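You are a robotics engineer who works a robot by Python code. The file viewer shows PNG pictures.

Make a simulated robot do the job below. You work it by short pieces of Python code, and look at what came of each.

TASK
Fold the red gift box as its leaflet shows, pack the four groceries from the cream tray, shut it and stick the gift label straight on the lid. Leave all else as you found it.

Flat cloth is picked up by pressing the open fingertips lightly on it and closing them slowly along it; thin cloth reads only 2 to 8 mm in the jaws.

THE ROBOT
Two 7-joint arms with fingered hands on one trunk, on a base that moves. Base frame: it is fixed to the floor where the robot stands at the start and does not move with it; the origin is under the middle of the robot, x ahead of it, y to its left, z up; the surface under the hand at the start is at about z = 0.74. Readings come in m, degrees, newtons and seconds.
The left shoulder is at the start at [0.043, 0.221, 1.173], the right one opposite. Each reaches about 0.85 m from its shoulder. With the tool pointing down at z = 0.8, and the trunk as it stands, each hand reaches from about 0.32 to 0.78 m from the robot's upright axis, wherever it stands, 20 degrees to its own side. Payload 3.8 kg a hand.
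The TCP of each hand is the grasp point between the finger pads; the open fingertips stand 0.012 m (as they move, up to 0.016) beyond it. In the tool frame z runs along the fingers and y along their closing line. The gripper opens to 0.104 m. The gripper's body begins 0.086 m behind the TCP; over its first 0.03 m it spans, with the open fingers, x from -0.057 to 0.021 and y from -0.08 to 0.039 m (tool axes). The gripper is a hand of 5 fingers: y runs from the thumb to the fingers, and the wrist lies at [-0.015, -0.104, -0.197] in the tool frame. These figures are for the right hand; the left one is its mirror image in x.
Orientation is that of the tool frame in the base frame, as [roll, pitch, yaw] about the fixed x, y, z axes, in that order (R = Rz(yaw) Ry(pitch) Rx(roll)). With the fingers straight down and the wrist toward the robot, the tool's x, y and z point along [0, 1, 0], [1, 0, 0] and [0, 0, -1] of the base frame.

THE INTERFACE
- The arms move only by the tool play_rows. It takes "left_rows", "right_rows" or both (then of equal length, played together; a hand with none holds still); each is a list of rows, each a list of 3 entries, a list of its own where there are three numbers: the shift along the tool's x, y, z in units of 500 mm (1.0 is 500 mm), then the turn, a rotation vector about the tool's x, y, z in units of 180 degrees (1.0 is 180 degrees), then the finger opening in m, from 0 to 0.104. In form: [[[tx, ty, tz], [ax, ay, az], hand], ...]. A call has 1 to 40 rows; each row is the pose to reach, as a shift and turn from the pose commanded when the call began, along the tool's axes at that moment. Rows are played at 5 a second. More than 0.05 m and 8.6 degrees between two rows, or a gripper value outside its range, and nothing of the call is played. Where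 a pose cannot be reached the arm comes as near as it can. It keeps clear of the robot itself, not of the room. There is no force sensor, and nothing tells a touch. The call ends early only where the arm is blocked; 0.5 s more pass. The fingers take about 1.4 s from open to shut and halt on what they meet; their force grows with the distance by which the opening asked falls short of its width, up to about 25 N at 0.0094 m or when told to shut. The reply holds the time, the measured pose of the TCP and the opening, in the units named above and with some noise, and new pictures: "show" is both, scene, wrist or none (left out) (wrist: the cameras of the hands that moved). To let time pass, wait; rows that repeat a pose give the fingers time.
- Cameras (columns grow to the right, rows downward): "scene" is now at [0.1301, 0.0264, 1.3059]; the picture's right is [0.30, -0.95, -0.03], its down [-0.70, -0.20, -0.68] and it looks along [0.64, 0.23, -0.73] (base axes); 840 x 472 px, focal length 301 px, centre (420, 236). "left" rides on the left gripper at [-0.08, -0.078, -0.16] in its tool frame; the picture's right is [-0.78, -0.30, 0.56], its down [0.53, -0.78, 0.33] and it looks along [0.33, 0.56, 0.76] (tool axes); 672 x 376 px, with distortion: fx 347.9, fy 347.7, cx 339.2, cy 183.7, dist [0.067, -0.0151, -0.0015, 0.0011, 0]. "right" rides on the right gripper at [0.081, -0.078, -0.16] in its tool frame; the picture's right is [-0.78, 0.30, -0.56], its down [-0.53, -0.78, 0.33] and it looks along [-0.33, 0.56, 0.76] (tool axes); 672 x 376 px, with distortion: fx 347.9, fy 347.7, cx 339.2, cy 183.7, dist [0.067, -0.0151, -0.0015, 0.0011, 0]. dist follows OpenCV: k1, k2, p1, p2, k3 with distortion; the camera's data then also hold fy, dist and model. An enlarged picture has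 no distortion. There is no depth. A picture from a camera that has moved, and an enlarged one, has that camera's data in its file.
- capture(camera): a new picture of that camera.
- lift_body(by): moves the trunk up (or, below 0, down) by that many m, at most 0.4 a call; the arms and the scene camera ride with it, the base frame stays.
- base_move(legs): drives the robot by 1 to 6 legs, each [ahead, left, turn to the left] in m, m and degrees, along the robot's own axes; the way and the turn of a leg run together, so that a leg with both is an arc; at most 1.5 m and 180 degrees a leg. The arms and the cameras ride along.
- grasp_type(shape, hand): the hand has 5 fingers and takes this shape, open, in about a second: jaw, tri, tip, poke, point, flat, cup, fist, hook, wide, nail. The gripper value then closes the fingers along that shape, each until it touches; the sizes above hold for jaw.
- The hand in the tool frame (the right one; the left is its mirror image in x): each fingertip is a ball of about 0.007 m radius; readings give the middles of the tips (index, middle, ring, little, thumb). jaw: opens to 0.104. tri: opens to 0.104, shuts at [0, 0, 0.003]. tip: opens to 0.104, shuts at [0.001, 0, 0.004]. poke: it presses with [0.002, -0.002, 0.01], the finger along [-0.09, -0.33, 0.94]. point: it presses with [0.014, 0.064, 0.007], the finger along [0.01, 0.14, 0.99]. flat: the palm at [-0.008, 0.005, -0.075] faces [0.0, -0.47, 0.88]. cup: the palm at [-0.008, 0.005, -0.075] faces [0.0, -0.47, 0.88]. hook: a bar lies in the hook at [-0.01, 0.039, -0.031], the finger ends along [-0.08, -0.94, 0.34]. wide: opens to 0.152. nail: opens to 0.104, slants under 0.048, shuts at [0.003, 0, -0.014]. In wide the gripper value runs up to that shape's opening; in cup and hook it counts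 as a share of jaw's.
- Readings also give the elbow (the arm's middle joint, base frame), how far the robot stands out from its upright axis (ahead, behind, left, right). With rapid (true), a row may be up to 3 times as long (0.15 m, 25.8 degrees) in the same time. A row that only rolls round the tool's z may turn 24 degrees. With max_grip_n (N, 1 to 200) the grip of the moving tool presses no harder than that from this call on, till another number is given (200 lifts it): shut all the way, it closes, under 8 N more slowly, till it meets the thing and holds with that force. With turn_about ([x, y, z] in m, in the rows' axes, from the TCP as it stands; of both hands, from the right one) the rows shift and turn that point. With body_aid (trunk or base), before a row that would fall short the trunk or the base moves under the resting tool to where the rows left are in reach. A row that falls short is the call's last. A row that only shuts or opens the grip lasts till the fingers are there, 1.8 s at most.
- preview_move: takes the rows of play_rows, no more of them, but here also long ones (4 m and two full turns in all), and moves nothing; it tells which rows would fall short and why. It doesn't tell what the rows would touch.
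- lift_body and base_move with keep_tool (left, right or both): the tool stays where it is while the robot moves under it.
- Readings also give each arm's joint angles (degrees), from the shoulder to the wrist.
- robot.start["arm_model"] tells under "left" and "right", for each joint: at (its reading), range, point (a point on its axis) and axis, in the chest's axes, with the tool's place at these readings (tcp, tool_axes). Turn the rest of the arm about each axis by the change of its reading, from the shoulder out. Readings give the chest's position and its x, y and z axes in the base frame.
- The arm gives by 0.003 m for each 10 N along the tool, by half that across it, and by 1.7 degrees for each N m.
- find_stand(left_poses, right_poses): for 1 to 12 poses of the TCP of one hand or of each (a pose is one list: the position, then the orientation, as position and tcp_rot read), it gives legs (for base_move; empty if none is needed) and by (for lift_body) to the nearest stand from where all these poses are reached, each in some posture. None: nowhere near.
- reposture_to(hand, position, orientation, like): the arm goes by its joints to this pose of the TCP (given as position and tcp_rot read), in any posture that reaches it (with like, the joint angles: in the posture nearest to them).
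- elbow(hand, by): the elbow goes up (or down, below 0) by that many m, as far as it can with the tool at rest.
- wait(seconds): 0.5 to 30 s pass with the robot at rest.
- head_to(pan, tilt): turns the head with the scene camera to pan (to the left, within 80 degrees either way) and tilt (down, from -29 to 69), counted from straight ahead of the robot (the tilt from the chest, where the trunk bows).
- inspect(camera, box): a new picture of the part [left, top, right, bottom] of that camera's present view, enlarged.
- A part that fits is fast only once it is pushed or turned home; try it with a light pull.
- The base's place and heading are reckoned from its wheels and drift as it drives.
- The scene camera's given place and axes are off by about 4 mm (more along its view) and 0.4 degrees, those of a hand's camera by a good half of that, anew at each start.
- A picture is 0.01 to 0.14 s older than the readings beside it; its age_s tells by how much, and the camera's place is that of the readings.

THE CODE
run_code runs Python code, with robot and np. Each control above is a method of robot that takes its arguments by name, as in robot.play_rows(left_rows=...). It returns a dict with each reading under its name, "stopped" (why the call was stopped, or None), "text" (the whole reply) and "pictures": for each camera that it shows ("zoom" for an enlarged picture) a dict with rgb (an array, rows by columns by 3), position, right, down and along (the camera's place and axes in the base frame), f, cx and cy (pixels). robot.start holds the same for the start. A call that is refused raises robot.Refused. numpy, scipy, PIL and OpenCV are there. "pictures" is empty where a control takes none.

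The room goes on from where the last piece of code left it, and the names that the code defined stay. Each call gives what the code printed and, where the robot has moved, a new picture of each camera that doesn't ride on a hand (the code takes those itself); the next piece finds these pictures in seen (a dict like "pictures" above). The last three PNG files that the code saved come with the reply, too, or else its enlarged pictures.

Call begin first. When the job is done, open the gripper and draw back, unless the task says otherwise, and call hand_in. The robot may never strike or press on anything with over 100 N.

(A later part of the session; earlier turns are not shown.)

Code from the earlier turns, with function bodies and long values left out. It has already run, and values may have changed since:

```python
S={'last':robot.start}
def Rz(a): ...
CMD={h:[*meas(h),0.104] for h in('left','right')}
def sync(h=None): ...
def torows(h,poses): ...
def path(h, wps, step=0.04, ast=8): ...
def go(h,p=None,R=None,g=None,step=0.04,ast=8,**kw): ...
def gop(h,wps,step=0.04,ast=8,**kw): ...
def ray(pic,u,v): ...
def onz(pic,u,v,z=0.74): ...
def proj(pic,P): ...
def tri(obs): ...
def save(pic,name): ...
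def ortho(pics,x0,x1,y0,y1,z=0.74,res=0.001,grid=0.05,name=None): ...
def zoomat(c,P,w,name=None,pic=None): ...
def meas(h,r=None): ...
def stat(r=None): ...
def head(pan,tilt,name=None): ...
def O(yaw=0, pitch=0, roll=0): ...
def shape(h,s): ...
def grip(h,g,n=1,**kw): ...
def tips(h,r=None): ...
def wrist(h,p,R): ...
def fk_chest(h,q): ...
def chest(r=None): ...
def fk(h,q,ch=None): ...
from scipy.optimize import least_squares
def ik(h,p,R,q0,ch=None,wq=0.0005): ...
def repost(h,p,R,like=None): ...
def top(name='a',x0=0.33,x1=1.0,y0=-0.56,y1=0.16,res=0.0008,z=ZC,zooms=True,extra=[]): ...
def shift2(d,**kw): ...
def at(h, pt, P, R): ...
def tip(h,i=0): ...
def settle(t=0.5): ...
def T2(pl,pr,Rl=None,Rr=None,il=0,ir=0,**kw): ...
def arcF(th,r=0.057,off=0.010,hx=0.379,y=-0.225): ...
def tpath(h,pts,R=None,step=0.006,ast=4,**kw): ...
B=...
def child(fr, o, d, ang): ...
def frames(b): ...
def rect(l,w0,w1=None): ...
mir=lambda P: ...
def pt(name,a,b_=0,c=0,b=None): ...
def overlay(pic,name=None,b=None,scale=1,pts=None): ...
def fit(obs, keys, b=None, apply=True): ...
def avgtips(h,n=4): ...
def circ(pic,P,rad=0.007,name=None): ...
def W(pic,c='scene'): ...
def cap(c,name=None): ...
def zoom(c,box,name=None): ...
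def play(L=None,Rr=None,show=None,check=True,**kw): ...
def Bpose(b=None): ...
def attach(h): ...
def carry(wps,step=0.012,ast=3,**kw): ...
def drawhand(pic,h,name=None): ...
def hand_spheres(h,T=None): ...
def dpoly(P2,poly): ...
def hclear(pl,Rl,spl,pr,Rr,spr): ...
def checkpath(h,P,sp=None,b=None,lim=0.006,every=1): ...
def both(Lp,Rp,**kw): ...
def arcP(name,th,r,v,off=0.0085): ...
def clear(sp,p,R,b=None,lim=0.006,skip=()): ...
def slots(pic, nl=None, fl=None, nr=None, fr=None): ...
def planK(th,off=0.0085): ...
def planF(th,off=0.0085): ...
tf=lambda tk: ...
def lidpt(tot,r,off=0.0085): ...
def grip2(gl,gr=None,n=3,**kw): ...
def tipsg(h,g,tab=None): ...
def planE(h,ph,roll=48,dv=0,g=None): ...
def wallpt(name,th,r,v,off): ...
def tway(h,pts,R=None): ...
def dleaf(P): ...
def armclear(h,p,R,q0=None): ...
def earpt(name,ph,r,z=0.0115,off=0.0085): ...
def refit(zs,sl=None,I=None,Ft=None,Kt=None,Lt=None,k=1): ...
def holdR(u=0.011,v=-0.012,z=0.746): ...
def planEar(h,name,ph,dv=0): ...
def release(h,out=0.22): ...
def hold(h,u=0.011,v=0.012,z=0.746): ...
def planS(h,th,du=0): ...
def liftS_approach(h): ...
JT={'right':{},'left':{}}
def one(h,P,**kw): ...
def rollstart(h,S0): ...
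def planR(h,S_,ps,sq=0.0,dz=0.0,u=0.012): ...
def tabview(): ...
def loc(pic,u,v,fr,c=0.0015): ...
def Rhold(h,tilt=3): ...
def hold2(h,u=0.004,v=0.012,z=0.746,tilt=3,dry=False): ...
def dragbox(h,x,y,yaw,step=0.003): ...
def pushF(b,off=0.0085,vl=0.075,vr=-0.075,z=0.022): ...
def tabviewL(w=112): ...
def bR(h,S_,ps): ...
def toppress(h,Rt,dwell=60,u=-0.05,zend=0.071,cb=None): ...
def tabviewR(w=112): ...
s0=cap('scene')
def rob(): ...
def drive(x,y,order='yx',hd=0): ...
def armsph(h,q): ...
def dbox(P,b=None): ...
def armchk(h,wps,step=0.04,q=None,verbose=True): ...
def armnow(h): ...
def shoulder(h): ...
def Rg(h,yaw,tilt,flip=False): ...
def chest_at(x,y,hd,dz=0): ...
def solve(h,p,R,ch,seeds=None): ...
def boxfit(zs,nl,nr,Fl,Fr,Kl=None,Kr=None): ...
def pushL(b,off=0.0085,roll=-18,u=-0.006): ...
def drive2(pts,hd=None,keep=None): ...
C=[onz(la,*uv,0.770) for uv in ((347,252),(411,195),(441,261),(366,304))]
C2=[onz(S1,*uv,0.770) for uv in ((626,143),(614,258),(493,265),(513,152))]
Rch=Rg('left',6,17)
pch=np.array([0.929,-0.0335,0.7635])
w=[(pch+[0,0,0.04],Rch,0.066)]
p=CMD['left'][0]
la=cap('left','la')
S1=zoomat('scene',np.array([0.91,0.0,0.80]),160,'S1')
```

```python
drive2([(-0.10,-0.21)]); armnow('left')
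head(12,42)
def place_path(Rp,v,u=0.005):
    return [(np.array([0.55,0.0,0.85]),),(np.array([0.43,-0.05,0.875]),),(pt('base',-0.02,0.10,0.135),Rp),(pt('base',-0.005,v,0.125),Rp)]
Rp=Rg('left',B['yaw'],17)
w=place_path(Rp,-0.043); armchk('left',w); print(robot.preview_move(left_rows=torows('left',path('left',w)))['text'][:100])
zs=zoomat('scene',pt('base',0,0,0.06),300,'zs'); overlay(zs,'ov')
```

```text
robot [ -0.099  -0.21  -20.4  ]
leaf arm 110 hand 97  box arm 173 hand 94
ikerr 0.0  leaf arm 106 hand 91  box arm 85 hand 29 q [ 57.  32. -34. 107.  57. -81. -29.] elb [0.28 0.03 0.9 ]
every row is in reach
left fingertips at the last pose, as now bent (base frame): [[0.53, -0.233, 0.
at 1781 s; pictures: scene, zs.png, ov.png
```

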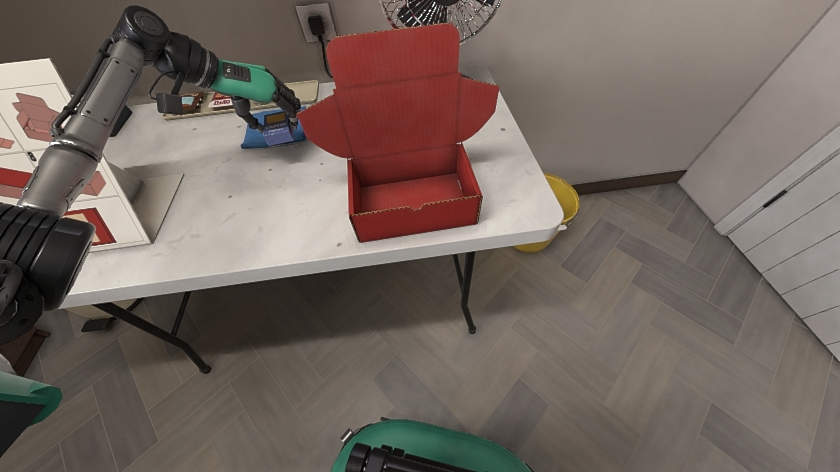

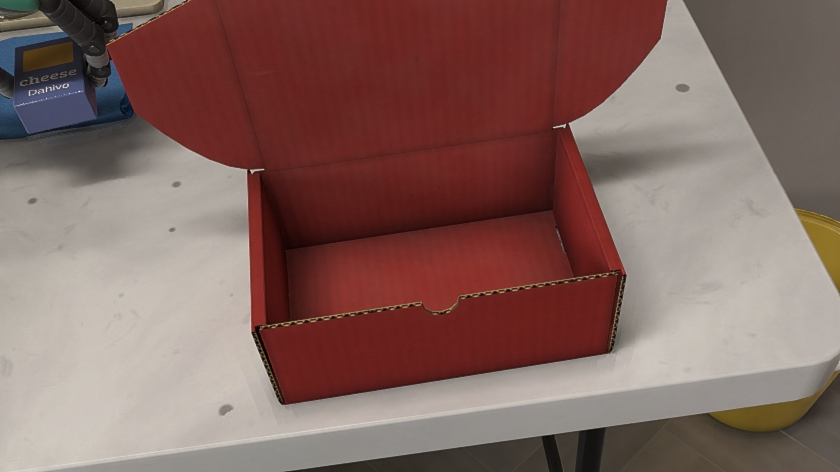

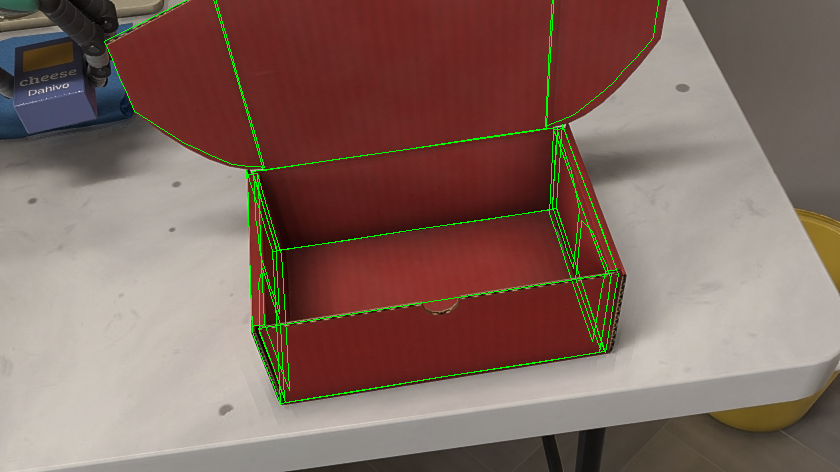

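```python
boxfit(zs,(283,404),(612,352),(259,329),(620,273),(265,170),(553,128))
w=place_path(Rp,-0.04); gop('left',w,step=0.025,ast=6); settle(); sync('left'); print(S['last']['left_grip_width'])
for v in (-0.035,-0.04,-0.045):
  for u in (0.005,0.012):
    p=pt('base',u,v,0.022)
    print(u,v,clear(hand_spheres('left',tipsg('left',0.06,JT)),p,Rp,lim=0.01))
for v in (0.035,0.04,0.045):
    p=pt('base',0.01,v,0.022); print('can',v,clear(hand_spheres('left',tipsg('left',0.078,JT)),p,Rp,lim=0.01))
la=cap('left','la'); overlay(la,'ov')
```

```text
{'x': 0.4643, 'y': -0.2852, 'yaw': 0.1003} resid mm [1.  1.8 2.4 2.3 1.9 1.5]
0.0451
0.005 -0.035 ['base:indexTip 8', 'IR:ring 8']
0.012 -0.035 ['base:indexTip 8', 'IR:ring 8']
0.005 -0.04 ['base:indexTip 8', 'FR:middle 9', 'KR:ring 7', 'PR:ring 6', 'IR:ring 3']
0.012 -0.04 ['base:indexTip 8', 'KR:ring 7', 'PR:ring 6', 'IR:ring 3']
0.005 -0.045 ['base:indexTip 8', 'FR:middle 4', 'KR:ring 2', 'SR:ring 5', 'PR:ring 2', 'IR:ring -2']
0.012 -0.045 ['base:indexTip 8', 'FR:index 6', 'KR:ring 2', 'SR:ring 5', 'PR:ring 2', 'IR:ring -2']
can 0.035 ['base:indexTip 7', 'FL:thumb 5', 'KL:thumb 7', 'SL:thumb 9', 'PL:thumb 5', 'IL:thumb 2']
can 0.04 ['base:indexTip 7', 'FL:thumb 0', 'KL:thumb 2', 'SL:thumb 4', 'PL:thumb -0', 'IL:thumb -3']
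can 0.045 ['base:indexTip 7', 'FL:thumb -5', 'KL:thumb -3', 'SL:thumb -1', 'PL:thumb -5', 'IL:thumb -8']
at 1787 s; pictures: scene, la.png, ov.png
```

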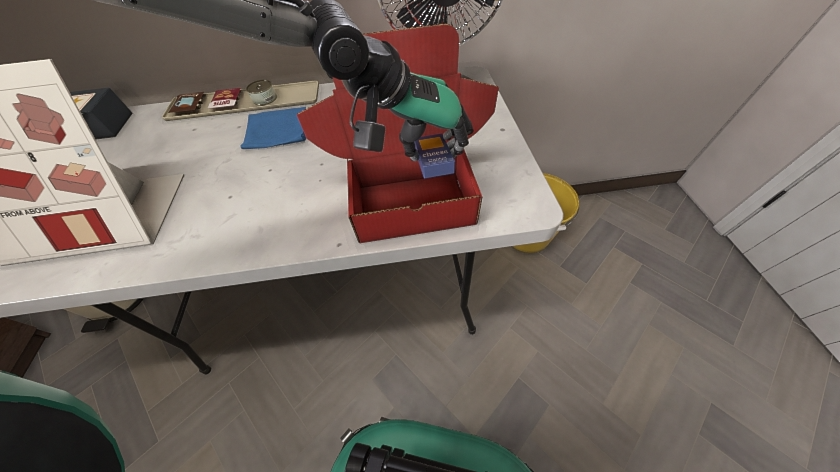

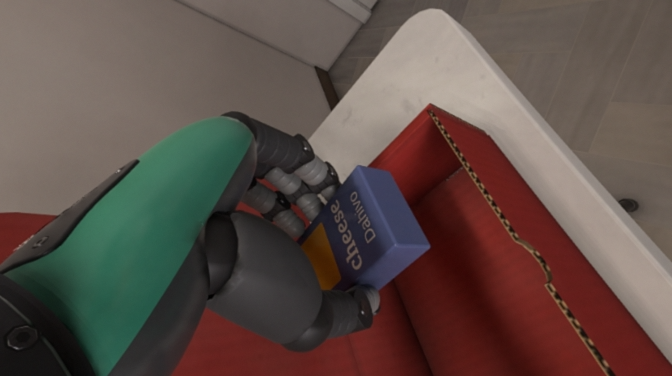

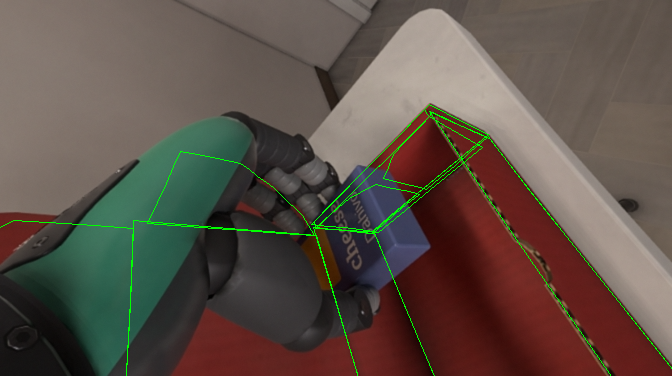

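```python
pp=pt('base',0.008,-0.039,0.0215)
gop('left',[(pp+[0,0,0.06],Rp),(pp+[0,0,0.008],)],step=0.012); settle(); go('left',pp,step=0.003); settle(); p,R=meas('left'); print(np.round((p-pp)*1000,1))
one('left',[(pp,Rp,g) for g in (0.046,0.052,0.058)]); settle(); print(S['last']['left_grip_width'])
go('left',pp+[0,0.001,0.03],step=0.008); go('left',pp+[-0.01,0.004,0.105],step=0.02); gop('left',[(pt('base',-0.03,0.12,0.135),Rp,0.09)],step=0.025); settle()
la=cap('left','la'); zs=zoomat('scene',pt('base',0,0,0.06),260,'zs')
```

```text
[-0.2  0.6  0. ]
0.0589
at 1798 s; pictures: scene, la.png, zs.png
```

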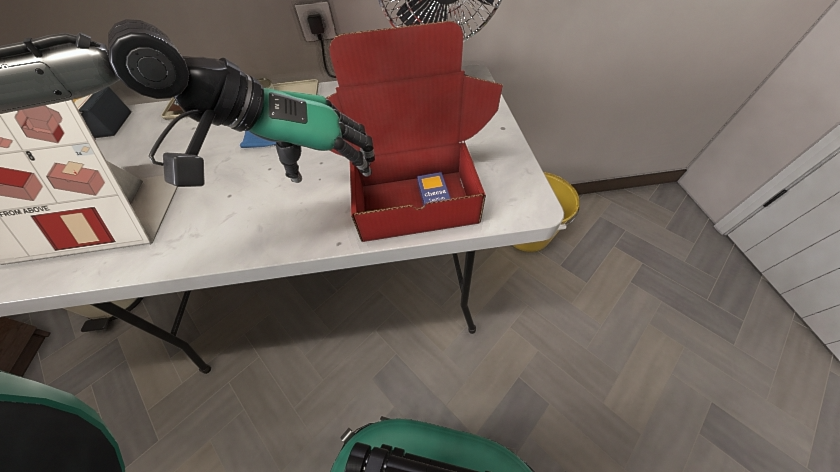

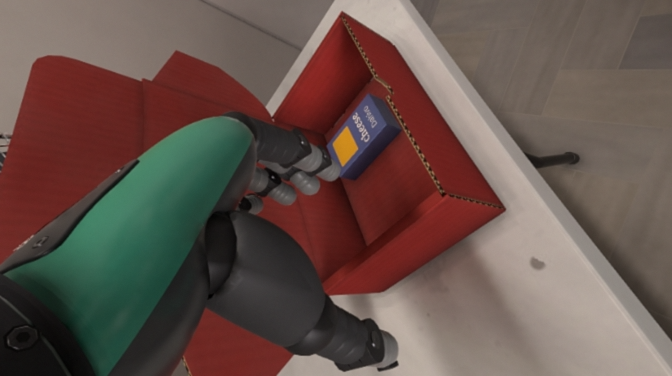

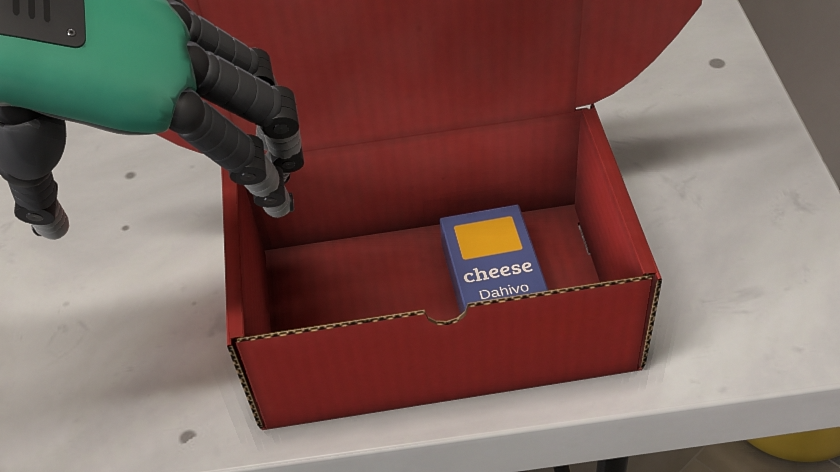

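```python
boxfit(zs,(262,429),(643,369),(236,341),(654,277),None,(580,108))
Rcan=Rg('left',35,15); pcan=np.array([0.9375,0.0705,0.771])
print(solve('left',pcan,Rcan,chest_at(0.15,-0.25,-20.5)))
w=[(np.array([0.43,-0.03,0.87]),Rg('left',25,17)),(np.array([0.53,0.05,0.85]),Rcan),(np.array([0.66,0.09,0.835]),Rcan)]
armchk('left',w); gop('left',w,step=0.025,ast=6); settle(); stat(); armnow('left')
drive2([(-0.10,-0.25),(0.06,-0.25)]); armnow('left'); stat()
```

```text
{'x': 0.4642, 'y': -0.291, 'yaw': -0.559} resid mm [2.1 0.9 2.6 2.  2.5]
(array([ 59.,  49.,  -8.,  45.,  67., -68., -71.]), np.float64(0.0), np.float64(0.0), 'd 0.595', 'elb', array([0.52, 0.08, 0.95]), 'leaf 81 box 140')
ikerr 0.0  leaf arm 33 hand 18  box arm 195 hand 43 q [-52. 109.  49.  65. 129. -43. -63.] elb [0.25 0.18 1.1 ]
left [0.6597 0.0904 0.8354] [ 15.1  -0.1 -55.1] g 0.0905 err mm [-0.3  0.4  0.4] ang 0.2 J [-46.8, 110.1, 40.2, 65.5, 134.1, -41.1, -65.1] elb [0.25 0.18 1.11]
right [-0.1671 -0.5891  0.5505] [  0.1 -10.1 -15.4] g 0.0428 err mm [-0.2  0.  -0.1] ang 0.1 J [-61.6, -1.4, 33.0, 108.5, 118.8, -37.2, -109.5] elb [-0.37 -0.35  0.97]
t 1802.8 stopped None chest [-0.066 -0.222  1.076]
leaf arm 33 hand 18  box arm 265 hand 199
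robot [  0.058  -0.248 -20.7  ]
leaf arm 68 hand 112  box arm 254 hand 195
left [0.8218 0.0454 0.8358] [ 15.2  -0.1 -55.2] g 0.0905 err mm [0. 0. 0.] ang 0.0 J [-46.8, 110.2, 40.2, 65.5, 134.1, -41.1, -65.0] elb [0.41 0.14 1.11]
right [-0.0075 -0.6299  0.5513] [  0.1 -10.1 -15.5] g 0.0428 err mm [0. 0. 0.] ang 0.0 J [-61.6, -1.4, 33.0, 108.5, 118.8, -37.2, -109.5] elb [-0.21 -0.39  0.97]
t 1805.6 stopped None chest [ 0.094 -0.264  1.077]
at 1806 s; pictures: scene
```

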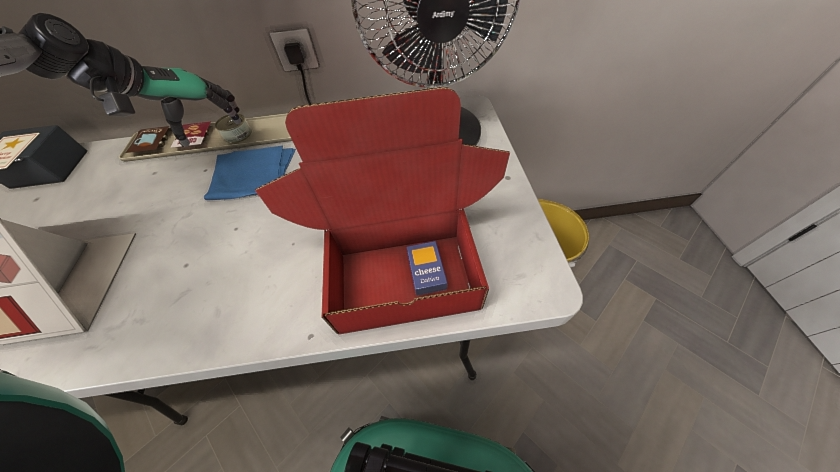

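```python
drive2([(0.15,-0.25)]); armnow('left'); stat(); head(32,36)
la=cap('left','la'); S1=zoomat('scene',np.array([0.92,0.08,0.77]),140,'S1'); A1=zoomat('left',np.array([0.9375,0.07,0.77]),220,'A1')
```

```text
robot [  0.152  -0.256 -20.8  ]
leaf arm 76 hand 189  box arm 213 hand 256
left [0.9124 0.0442 0.8353] [ 15.2  -0.1 -55.2] g 0.0905 err mm [0. 0. 0.] ang 0.0 J [-46.8, 110.2, 40.2, 65.5, 134.1, -41.1, -65.0] elb [0.5  0.14 1.11]
right [ 0.0827 -0.6324  0.5515] [  0.1 -10.2 -15.6] g 0.0428 err mm [0. 0. 0.] ang 0.0 J [-61.6, -1.4, 33.0, 108.5, 118.8, -37.2, -109.5] elb [-0.12 -0.4   0.97]
t 1808.0 stopped None chest [ 0.185 -0.268  1.078]
at 1809 s; pictures: scene, la.png, S1.png, A1.png
```

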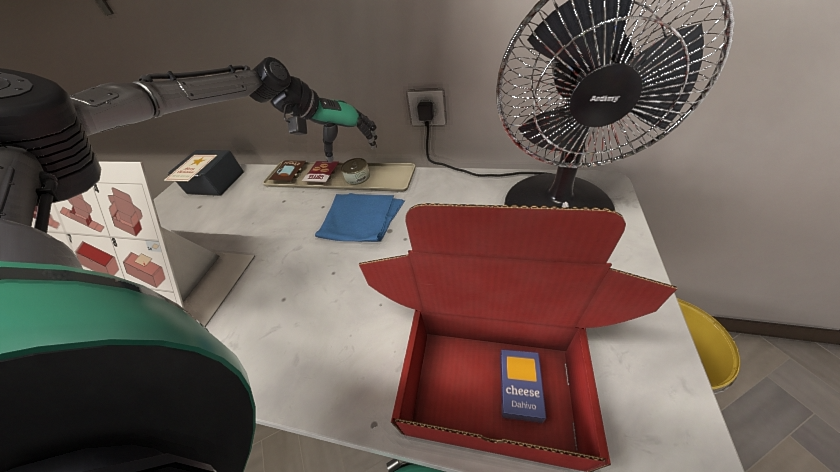

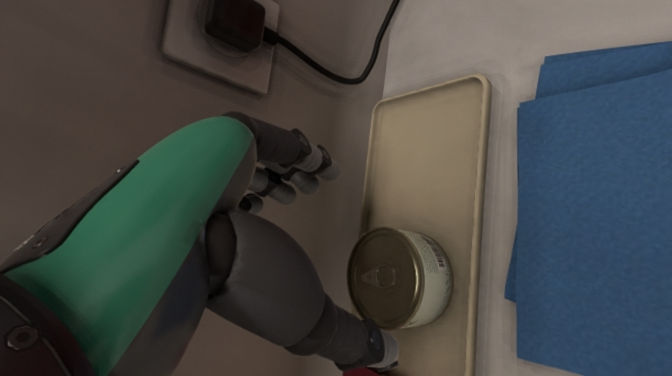

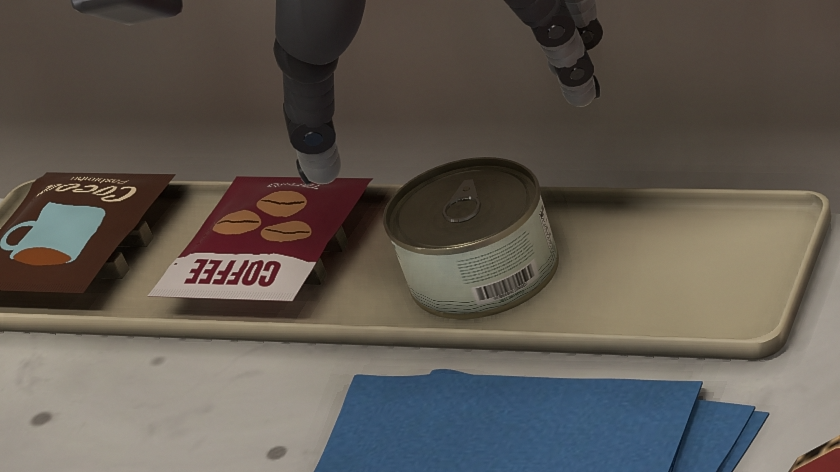

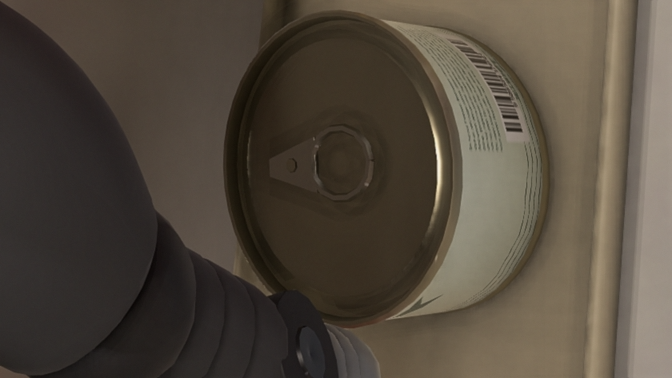

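```python
obs=[(A1,224,170),(A1,345,11),(A1,460,170),(A1,365,326),(A1,258,55),(A1,425,60),(A1,435,270),(S1,384,222),(S1,540,190),(S1,480,157),(S1,440,253)]
def fcan(x):
    return [np.linalg.norm(onz(p,u,v,x[2])[:2]-x[:2])-x[3] for p,u,v in obs]
s=least_squares(fcan,[0.937,0.07,0.778,0.034]); print(s.x,np.round(s.fun*1000,1)); can=s.x
print(onz(A1,549,175,0.7435))
Tl=tipsg('left',0.066,JT); print(Tl)
```

```text
[0.9331 0.0631 0.7793 0.0342] [ 0.6  0.1  0.  -0.4  0.3  0.2 -0.4  0.  -1.1 -0.2  0.8]
[0.9004 0.0603 0.7435]
[[-0.0063  0.0403  0.0043]
 [ 0.0117  0.0398  0.004 ]
 [ 0.0271  0.0409  0.0002]
 [ 0.0421  0.0414 -0.013 ]
 [-0.0002 -0.0408  0.0028]]
at 1809 s; pictures: none, as the robot has not moved
```

```python
pcan=np.array([can[0],can[1],0.7705])-Rcan@np.array([0.002,0,0.003])*[1,1,0]
w=[(pcan+[0,0,0.045],Rcan,0.086)]; armchk('left',w+[(pcan,)]); gop('left',w,step=0.012); settle(); sync('left'); armnow('left')
go('left',pcan,Rcan,step=0.007); settle(); print(np.round(tips('left'),4),np.round(np.linalg.norm(tips('left')[:,:2]-can[:2],axis=1),4)); armnow('left')
one('left',[(pcan,Rcan,g) for g in (0.078,0.071,0.065,0.05)],max_grip_n=15); settle(0.8)
print(S['last']['left_grip_width'],np.round(tips('left'),4))
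go('left',pcan+[-0.002,0,0.025],step=0.005); go('left',pcan+[-0.02,-0.015,0.065],step=0.012); settle(); print(S['last']['left_grip_width']); armnow('left')
la=cap('left','la'); S1=zoomat('scene',np.array([0.91,0.07,0.80]),160,'S1')
```

```text
ikerr 0.0  leaf arm 72 hand 199  box arm 190 hand 276 q [-66. 117.  47.  51. 152. -39. -81.] elb [0.53 0.11 1.08]
leaf arm 75 hand 198  box arm 200 hand 278
[[0.9559 0.0177 0.7639]
 [0.9689 0.0273 0.7683]
 [0.981  0.0352 0.7764]
 [0.9905 0.0411 0.7964]
 [0.9028 0.1029 0.7663]] [0.0508 0.0506 0.0554 0.0615 0.05  ]
leaf arm 71 hand 203  box arm 191 hand 276
0.0592 [[0.9484 0.0277 0.765 ]
 [0.9618 0.0364 0.769 ]
 [0.9699 0.0504 0.7759]
 [0.9805 0.0553 0.7921]
 [0.9098 0.0925 0.7673]]
0.0594
leaf arm 75 hand 186  box arm 213 hand 257
at 1820 s; pictures: scene, la.png, S1.png
```

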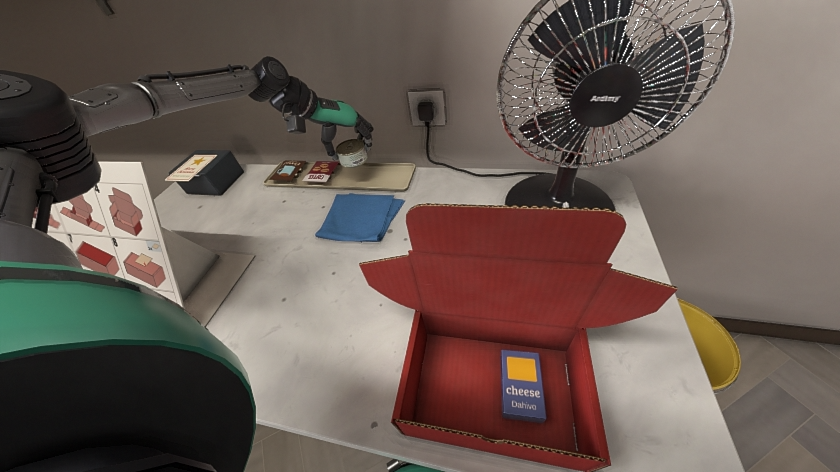

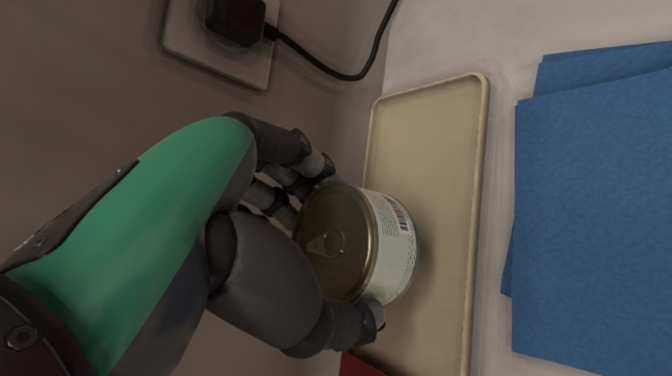

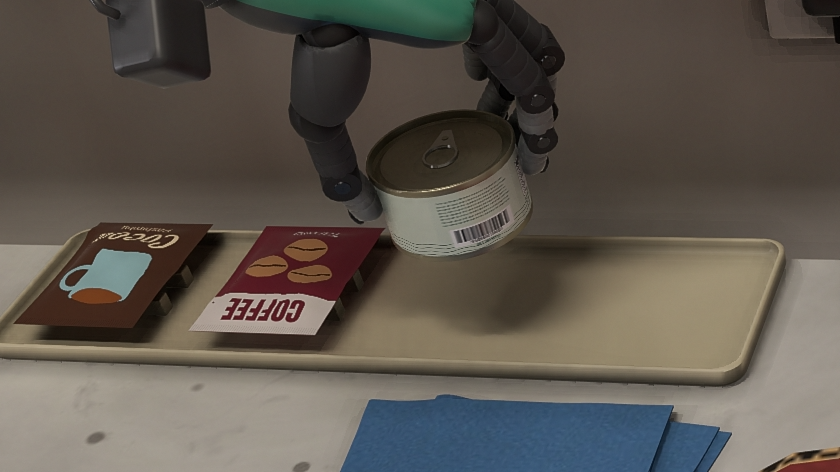

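```python
A1=zoomat('left',CMD['left'][0],220,'A1'); p,R=meas('left'); pg,Rg_=p.copy(),R.copy()
drive2([(-0.10,-0.25)]); armnow('left'); head(14,42)
zs=zoomat('scene',pt('base',0,0,0.06),260,'zs'); overlay(zs,'ov')
```

```text
robot [ -0.1    -0.249 -21.   ]
leaf arm 66 hand 52  box arm 231 hand 162
at 1824 s; pictures: scene, A1.png, zs.png, ov.png
```

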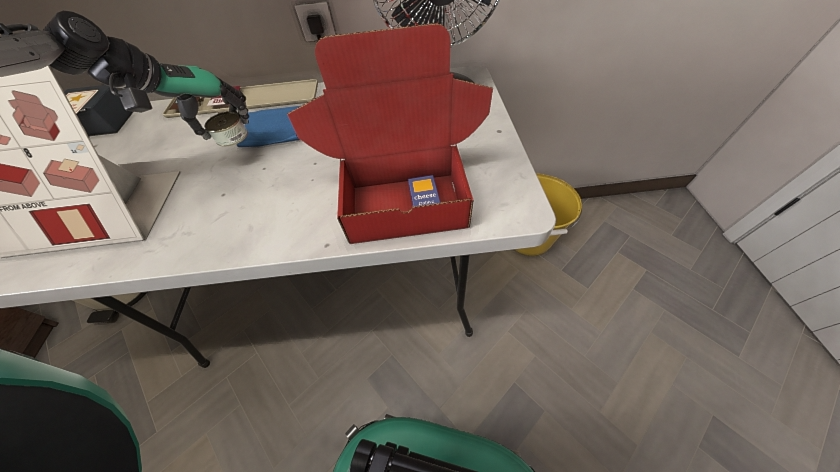

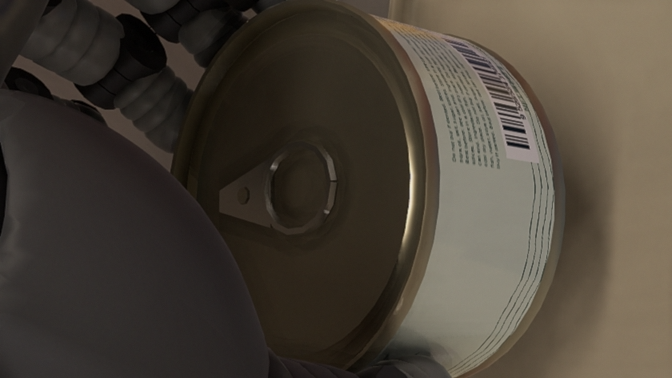

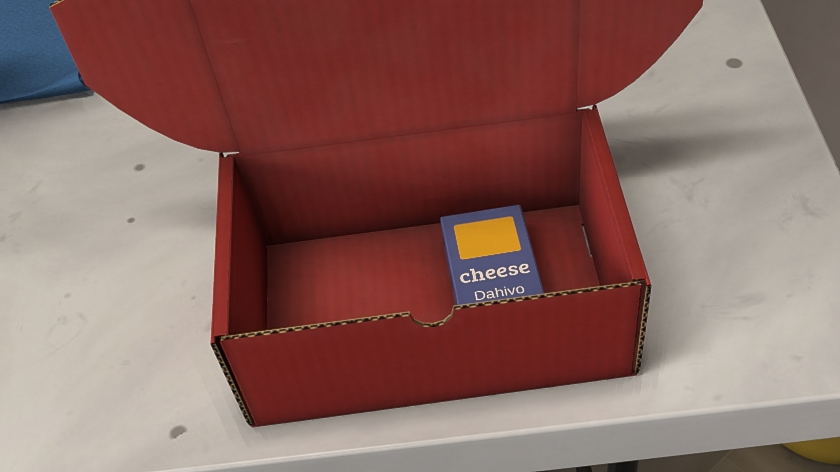

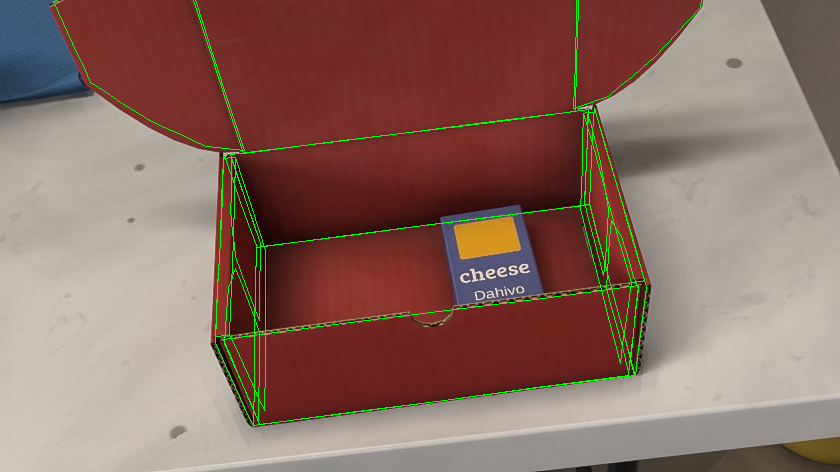

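```python
boxfit(zs,(252,426),(639,375),(222,338),(644,282),(238,152),(580,109))
top_=[(172,175),(205,70),(290,0),(400,45),(435,130),(432,240),(385,345)]; bot_=[(470,42),(540,100),(565,200),(545,300),(490,362)]
def plane_pt(pic,u,v,c,n):
    o,d=ray(pic,u,v); return o+d*((c-o)@n)/(d@n)
def fcan2(x):
    n=np.array([x[3],x[4],1.0]); n/=np.linalg.norm(n); c=x[:3]; e=[]
    for u,v in top_: e.append(np.linalg.norm(plane_pt(A1,u,v,c,n)-c)-0.0342)
    for u,v in bot_: e.append(np.linalg.norm(plane_pt(A1,u,v,c-0.034*n,n)-(c-0.034*n))-0.0342)
    return np.array(e)*1000
s=least_squares(fcan2,[*(pg+[0,0,0.01]),0,0]); n=np.array([s.x[3],s.x[4],1]); n/=np.linalg.norm(n)
print(s.x[:3]-pg,n,np.round(s.fun,1))
cT=Rg_.T@(s.x[:3]-0.0178*n-pg); nT=Rg_.T@n; print(cT,nT)
print([np.round((onz(zs,*uv,0.7685)-pt('base',0,0,0))@Rz(B['yaw']),4) for uv in ((441,217),(520,206),(455,303))])
```

```text
{'x': 0.4645, 'y': -0.2916, 'yaw': -0.3171} resid mm [1.7 1.8 1.6 2.3 3.3 2.6]
[ 0.0037 -0.0008  0.0091] [-0.0294 -0.0114  0.9995] [-0.3  0.5  0.1 -0.1  0.  -0.1  0.  -0.8  0.3  0.2  0.4 -0.5]
[0.0008 0.0029 0.0092] [ 0.2223 -0.0094 -0.9749]
[array([ 0.0473, -0.0113,  0.0265]), array([ 0.0479, -0.0599,  0.0265]), array([-0.0222, -0.0121,  0.0265])]
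at 1824 s; pictures: none, as the robot has not moved
```

```python
spl=hand_spheres('left'); Tn=np.array(S['last']['left_fingertips']); To=Tn+np.array([[0,0.006,0]]*4+[[0,-0.006,0]]); spo=hand_spheres('left',To)
def dcheese(sp,p,R):
    Q=(p+sp[:,:3]@R.T-pt('base',0,0,0))@Rz(B['yaw']); lo=np.array([-0.035,-0.06,0]); hi=np.array([0.0476,-0.0115,0.0265])
    return round(1000*(np.linalg.norm(np.maximum(np.maximum(lo-Q,Q-hi),0),axis=1)-sp[:,3]).min())
for yaw in (0,20,30,40):
  for u,v in ((0.004,0.036),(0.0,0.041),(-0.005,0.045)):
    R=Rg('left',B['yaw']+yaw,13); p=pt('base',u,v,0.0195)-R@cT
    print(yaw,u,v,dcheese(spl,p,R),dcheese(spo,p,R),clear(spo,p,R,lim=0.005,skip=('FL','KL','SL','FR','KR')))
```

```text
0 0.004 0.036 3 -1 ['PL:thumb 1', 'IL:thumb -1']
0 0.0 0.041 8 4 ['PL:thumb -4', 'IL:thumb -6']
0 -0.005 0.045 11 7 ['PL:thumb -8', 'IL:thumb -10']
20 0.004 0.036 2 -1 []
20 0.0 0.041 6 3 ['IL:thumb 2']
20 -0.005 0.045 10 6 ['PL:thumb 1', 'IL:thumb -2']
30 0.004 0.036 3 1 []
30 0.0 0.041 7 4 []
30 -0.005 0.045 11 8 ['IL:thumb 5']
40 0.004 0.036 5 3 []
40 0.0 0.041 10 7 []
40 -0.005 0.045 13 10 ['F:thumb 2']
at 1824 s; pictures: none, as the robot has not moved
```

```python
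Rp=Rg('left',B['yaw']+34,13); pp=pt('base',0.002,0.041,0.0195)-Rp@cT
w=[(np.array([0.58,0.0,0.85]),),(np.array([0.46,-0.04,0.875]),),(pt('base',-0.025,0.16,0.135),Rp),(pp+[-0.008,0,0.10],Rp)]
o=armchk('left',w); print(robot.preview_move(left_rows=torows('left',path('left',w)))['text'][:100])
assert o[:,4:].min()>15
gop('left',w,step=0.022,ast=6); settle(); sync('left'); stat(); armnow('left')
la=cap('left','la'); overlay(la,'ov')
```

```text
ikerr 0.0  leaf arm 93 hand 78  box arm 134 hand 21 q [-40. 116.  50. 125.  69. -47.  30.] elb [0.26 0.12 1.14]
every row is in reach
left fingertips at the last pose, as now bent (base frame): [[0.526, -0.159, 0
left [ 0.4548 -0.2496  0.872 ] [ 13.    0.2 -56.4] g 0.0589 err mm [0. 0. 0.] ang 0.0 J [-30.9, 119.7, 40.3, 125.1, 71.0, -42.7, 31.7] elb [0.26 0.11 1.17]
right [-0.1662 -0.6254  0.5509] [  0.1 -10.1 -15.7] g 0.0428 err mm [-0.2  0.   0. ] ang 0.1 J [-61.7, -1.5, 33.1, 108.7, 118.9, -37.2, -109.5] elb [-0.37 -0.39  0.97]
t 1829.3 stopped None chest [-0.063 -0.26   1.075]
leaf arm 320 hand 404  box arm 133 hand 21
at 1829 s; pictures: scene, la.png, ov.png
```

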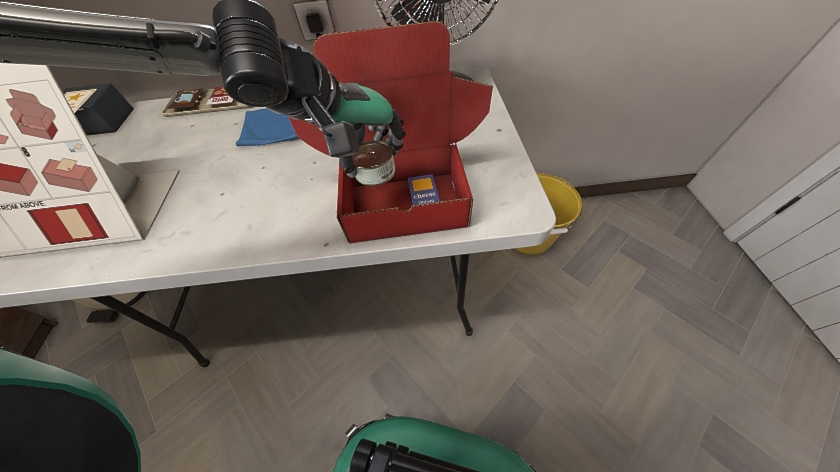

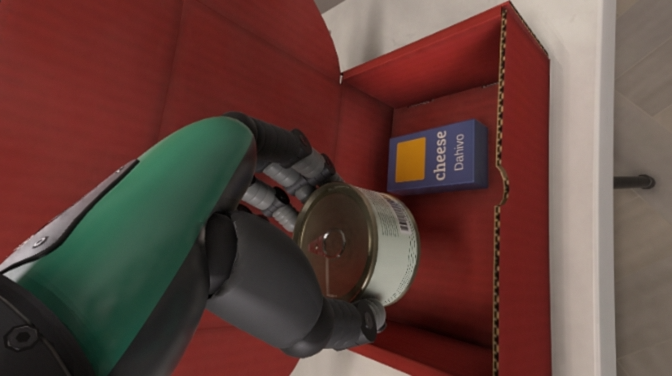

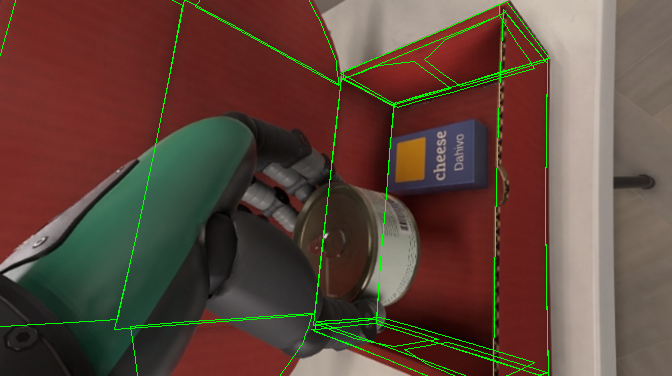

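```python
gop('left',[(pp+[0,0,0.05],Rp),(pp+[0,0,0.008],)],step=0.011); settle(); go('left',pp+[0,0,-0.0005],step=0.003); settle(); p,R=meas('left'); print(np.round((p-pp)*1000,1))
p=CMD['left'][0]; one('left',[(p,Rp,g) for g in (0.06,0.067,0.074)]); settle(); print(S['last']['left_grip_width'],np.round(np.linalg.norm(tips('left')[:,:2]-(pp+Rp@cT)[:2],axis=1),4))
go('left',pp+[0,0,0.03],step=0.008); go('left',pp+[-0.01,0.0,0.10],step=0.02); gop('left',[(pt('base',-0.04,0.15,0.135),Rp,0.09)],step=0.025); settle()
la=cap('left','la'); zs=zoomat('scene',pt('base',0,0,0.06),260,'zs'); overlay(zs,'ov')
```

```text
[-0.9  1.3 -0.8]
0.0743 [0.0403 0.0406 0.0466 0.055  0.0494]
at 1840 s; pictures: scene, la.png, zs.png, ov.png
```

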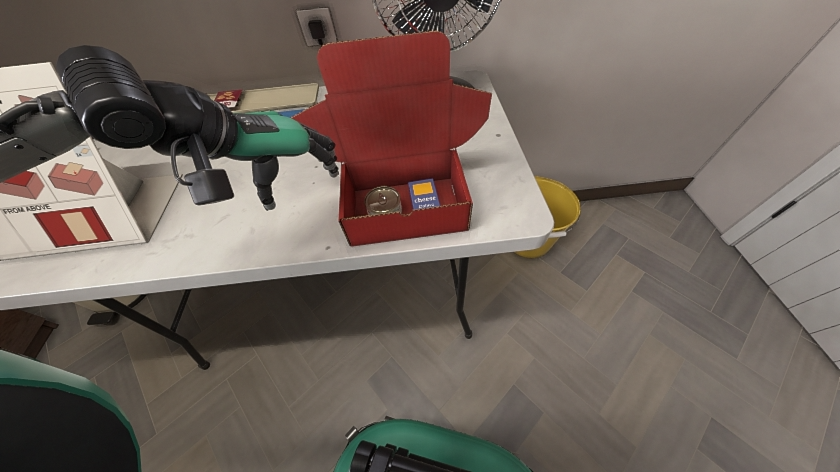

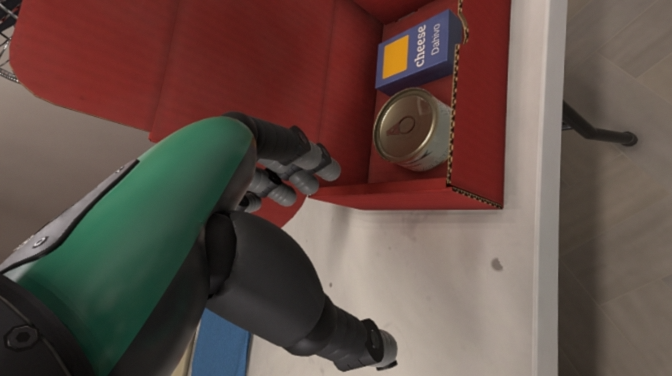

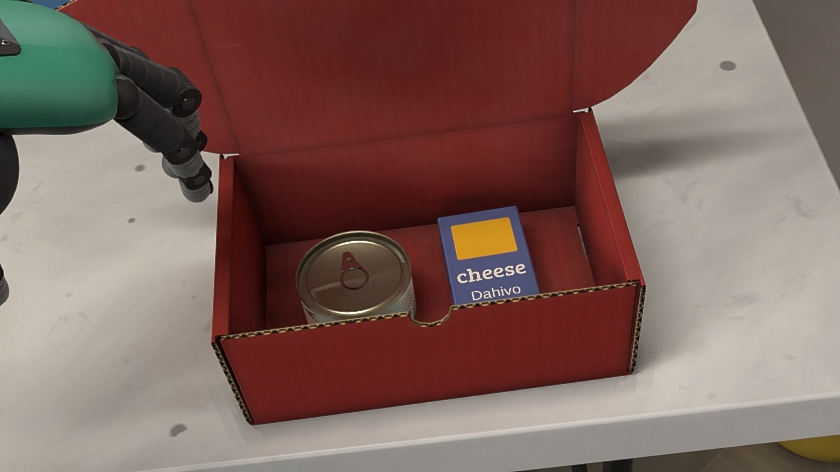

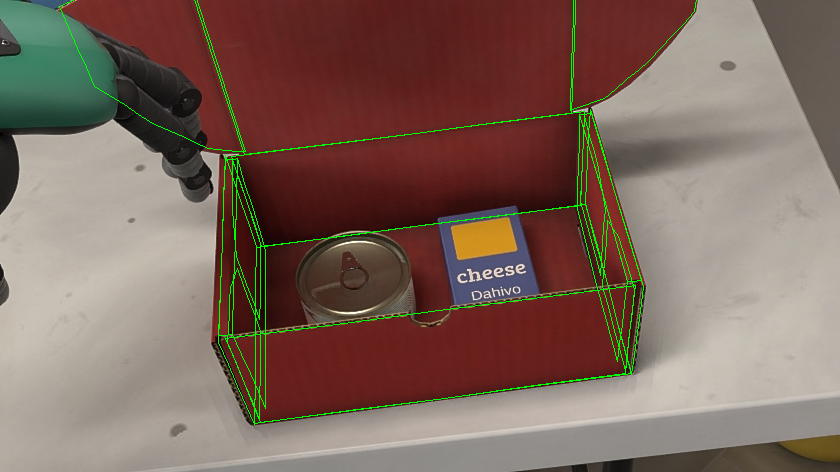

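```python
print('wall',onz(s0,650,219,0),onz(s0,700,219,0))
Rs=Rg('left',0,12,True)
for nm,p,s_ in (('coffee',[0.934,0.165,0.7615],(0.15,-0.22,-21)),('cocoa',[0.935,0.268,0.7615],(0.16,-0.20,-21))):
    print(nm,solve('left',np.array(p),Rs,chest_at(*s_)))
w=[(np.array([0.42,0.0,0.86]),O(-10,10)),(np.array([0.46,0.07,0.85]),O(45,8)),(np.array([0.55,0.08,0.84]),Rs),(np.array([0.66,0.09,0.835]),Rs)]
o=armchk('left',w); print(robot.preview_move(left_rows=torows('left',path('left',w)))['text'][:100])
# placing options
sp=hand_spheres('left',tipsg('left',0.08,JT))
for nm,R in (('flip12',Rg('left',0,12,True)),('flip20',Rg('left',0,20,True)),('norm3',Rg('left',0,3))):
    for u,v,z in ((0.01,-0.034,0.036),(0.008,0.036,0.046)):
        p=pt('base',u,v,z); print(nm,v,clear(sp,p,R,lim=0.006,skip=('FL','KL','SL','FR','KR','SR')),solve('left',p,R,chest(),seeds=([30,60,-30,100,0,-70,120],[57,32,-34,107,57,-81,-29]))[:3])
```

```text
wall [ 1.0186 -1.4153  0.    ] [ 1.0187 -1.6816  0.    ]
coffee (array([ 66.,  41., -23.,  42.,   5., -85.,  99.]), np.float64(0.0), np.float64(0.0), 'd 0.601', 'elb', array([0.55, 0.06, 0.96]), 'leaf 91 box 130')
cocoa (array([ 68.,  47., -24.,  33.,   9., -76.,  93.]), np.float64(0.0), np.float64(0.0), 'd 0.611', 'elb', array([0.56, 0.11, 0.98]), 'leaf 48 box 172')
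ikerr 0.0  leaf arm 183 hand 73  box arm 111 hand 41 q [  65.   47.  -27.   63.   12. -102.  102.] elb [0.29 0.06 0.96]
every row is in reach
left fingertips at the last pose, as now bent (base frame): [[0.611, 0.302, 0.
flip12 -0.034 ['lid:cam 2', 'tuck:cam 3', 'WR:cam 2', 'PR:thumb 4', 'IR:thumb 2'] (array([  95.,   17.,  -95.,   75.,   67., -115.,  172.]), np.float64(0.0), np.float64(0.0))
flip12 0.036 ['lid:cam -1', 'tuck:cam -15', 'PL:ring 5', 'IL:ring 3'] (array([  96.,   31.,  -96.,   90.,   67., -115.,  172.]), np.float64(1.4), np.float64(0.7))
flip20 -0.034 ['F:little 4', 'PR:thumb 4', 'IR:thumb 2'] (array([  42.,  -23.,  -12.,   81.,  -60., -115.,  114.]), np.float64(1.5), np.float64(0.6))
flip20 0.036 ['IL:ring 3'] (array([  35.,  -19.,   -9.,   95.,  -62., -115.,  104.]), np.float64(0.0), np.float64(0.0))
norm3 -0.034 ['lid:wrist 5', 'tuck:wrist 0', 'IR:ring 5'] (array([ 51.,  35., -33.,  94.,  69., -77., -38.]), np.float64(0.0), np.float64(0.0))
norm3 0.036 ['PL:thumb 2', 'IL:thumb 1'] (array([ 44.,  43., -24., 100.,  75., -80., -43.]), np.float64(0.0), np.float64(0.0))
at 1840 s; pictures: scene
```

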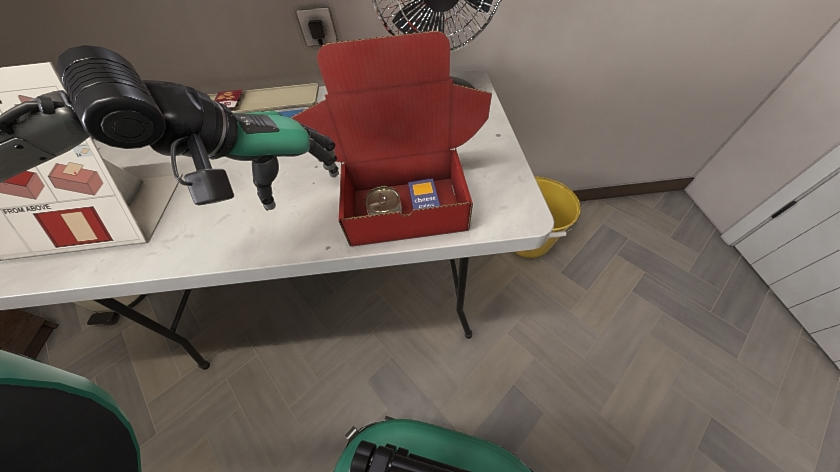

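```python
Rs=Rg('left',0,14,True)
w=[(np.array([0.42,0.0,0.86]),O(-10,10)),(np.array([0.46,0.07,0.85]),O(45,8)),(np.array([0.55,0.08,0.84]),Rs),(np.array([0.645,0.09,0.835]),Rs)]
gop('left',w,step=0.025,ast=7); settle(); stat(); armnow('left')
drive2([(0.08,-0.225)]); armnow('left')
p=CMD['left'][0]; w=[(np.array([p[0]+0.01,0.15,0.82]),Rs)]; o=armchk('left',w); assert o[:,4:].min()>15
gop('left',w,step=0.015); drive2([(0.15,-0.22)]); armnow('left'); stat(); head(34,36)
la=cap('left','la'); S1=zoomat('scene',np.array([0.92,0.2,0.77]),140,'S1')
```

```text
left [0.6428 0.0911 0.8356] [-14.    0.1  90.3] g 0.089 err mm [-2.2  1.1  0.6] ang 0.3 J [56.5, 48.1, -19.2, 72.2, 9.9, -104.7, 103.2] elb [0.28 0.07 0.94]
right [-0.1662 -0.6254  0.5508] [  0.1 -10.1 -15.7] g 0.0428 err mm [-0.2  0.  -0.1] ang 0.1 J [-61.1, -1.2, 32.7, 107.7, 118.6, -37.0, -109.6] elb [-0.37 -0.39  0.97]
t 1845.8 stopped None chest [-0.065 -0.259  1.082]
leaf arm 185 hand 90  box arm 116 hand 105
robot [  0.081  -0.221 -21.2  ]
leaf arm 88 hand 191  box arm 161 hand 228
ikerr 0.0  leaf arm 86 hand 184  box arm 171 hand 238 q [ 57.  49. -19.  66.  10. -98. 101.] elb [0.45 0.1  0.95]
robot [  0.146  -0.22  -21.3  ]
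leaf arm 53 hand 236  box arm 162 hand 306
left [0.903  0.1496 0.82  ] [-13.9   0.2  90. ] g 0.089 err mm [0. 0. 0.] ang 0.0 J [56.2, 49.3, -18.0, 66.4, 10.1, -98.6, 100.8] elb [0.52 0.1  0.94]
right [ 0.0818 -0.6022  0.5524] [  0.1 -10.1 -15.9] g 0.0428 err mm [0. 0. 0.] ang 0.0 J [-61.1, -1.2, 32.7, 107.7, 118.6, -37.0, -109.6] elb [-0.12 -0.36  0.97]
t 1851.0 stopped None chest [ 0.184 -0.236  1.081]
at 1852 s; pictures: scene, la.png, S1.png
```

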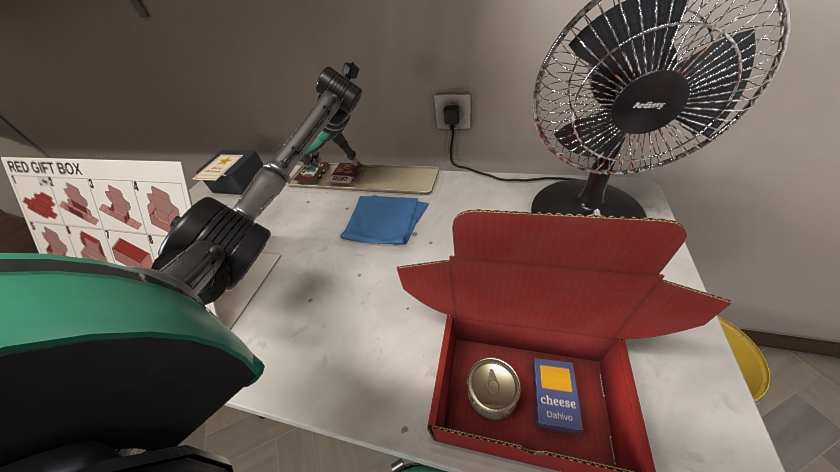

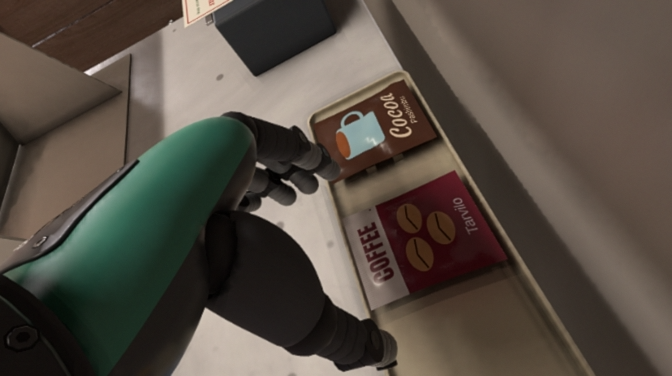

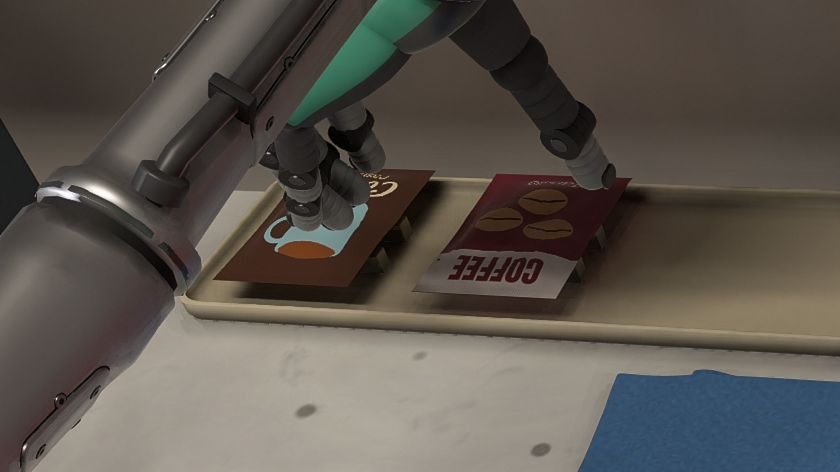

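```python
A1=zoomat('left',np.array([0.93,0.19,0.76]),300,'A1')
for a_,b2 in (((455,170),(496,174)),((508,258),(632,178)),((371,309),(556,299)),((343,215),(412,291)),((438,136),(435,171))):
    print(tri([(la,*a_),(S1,*b2)]),np.round(onz(la,*a_,0.760),4))
print('table back edge',onz(la,360,5,0.7405),onz(la,590,372,0.7405))
```

```text
(array([0.9864, 0.1945, 0.7583]), [1.2, 1.2]) [0.9863 0.1923 0.76  ]
(array([0.984 , 0.1243, 0.759 ]), [1.3, 1.3]) [0.9844 0.1228 0.76  ]
(array([0.8935, 0.1272, 0.7594]), [0.8, 0.8]) [0.8939 0.1264 0.76  ]
(array([0.8975, 0.1992, 0.7583]), [0.0, 0.0]) [0.8978 0.1983 0.76  ]
(array([0.9896, 0.2284, 0.7572]), [1.1, 1.1]) [0.9892 0.2253 0.76  ]
table back edge [0.9976 0.4502 0.7405] [0.9911 0.0586 0.7405]
at 1852 s; pictures: A1.png
```

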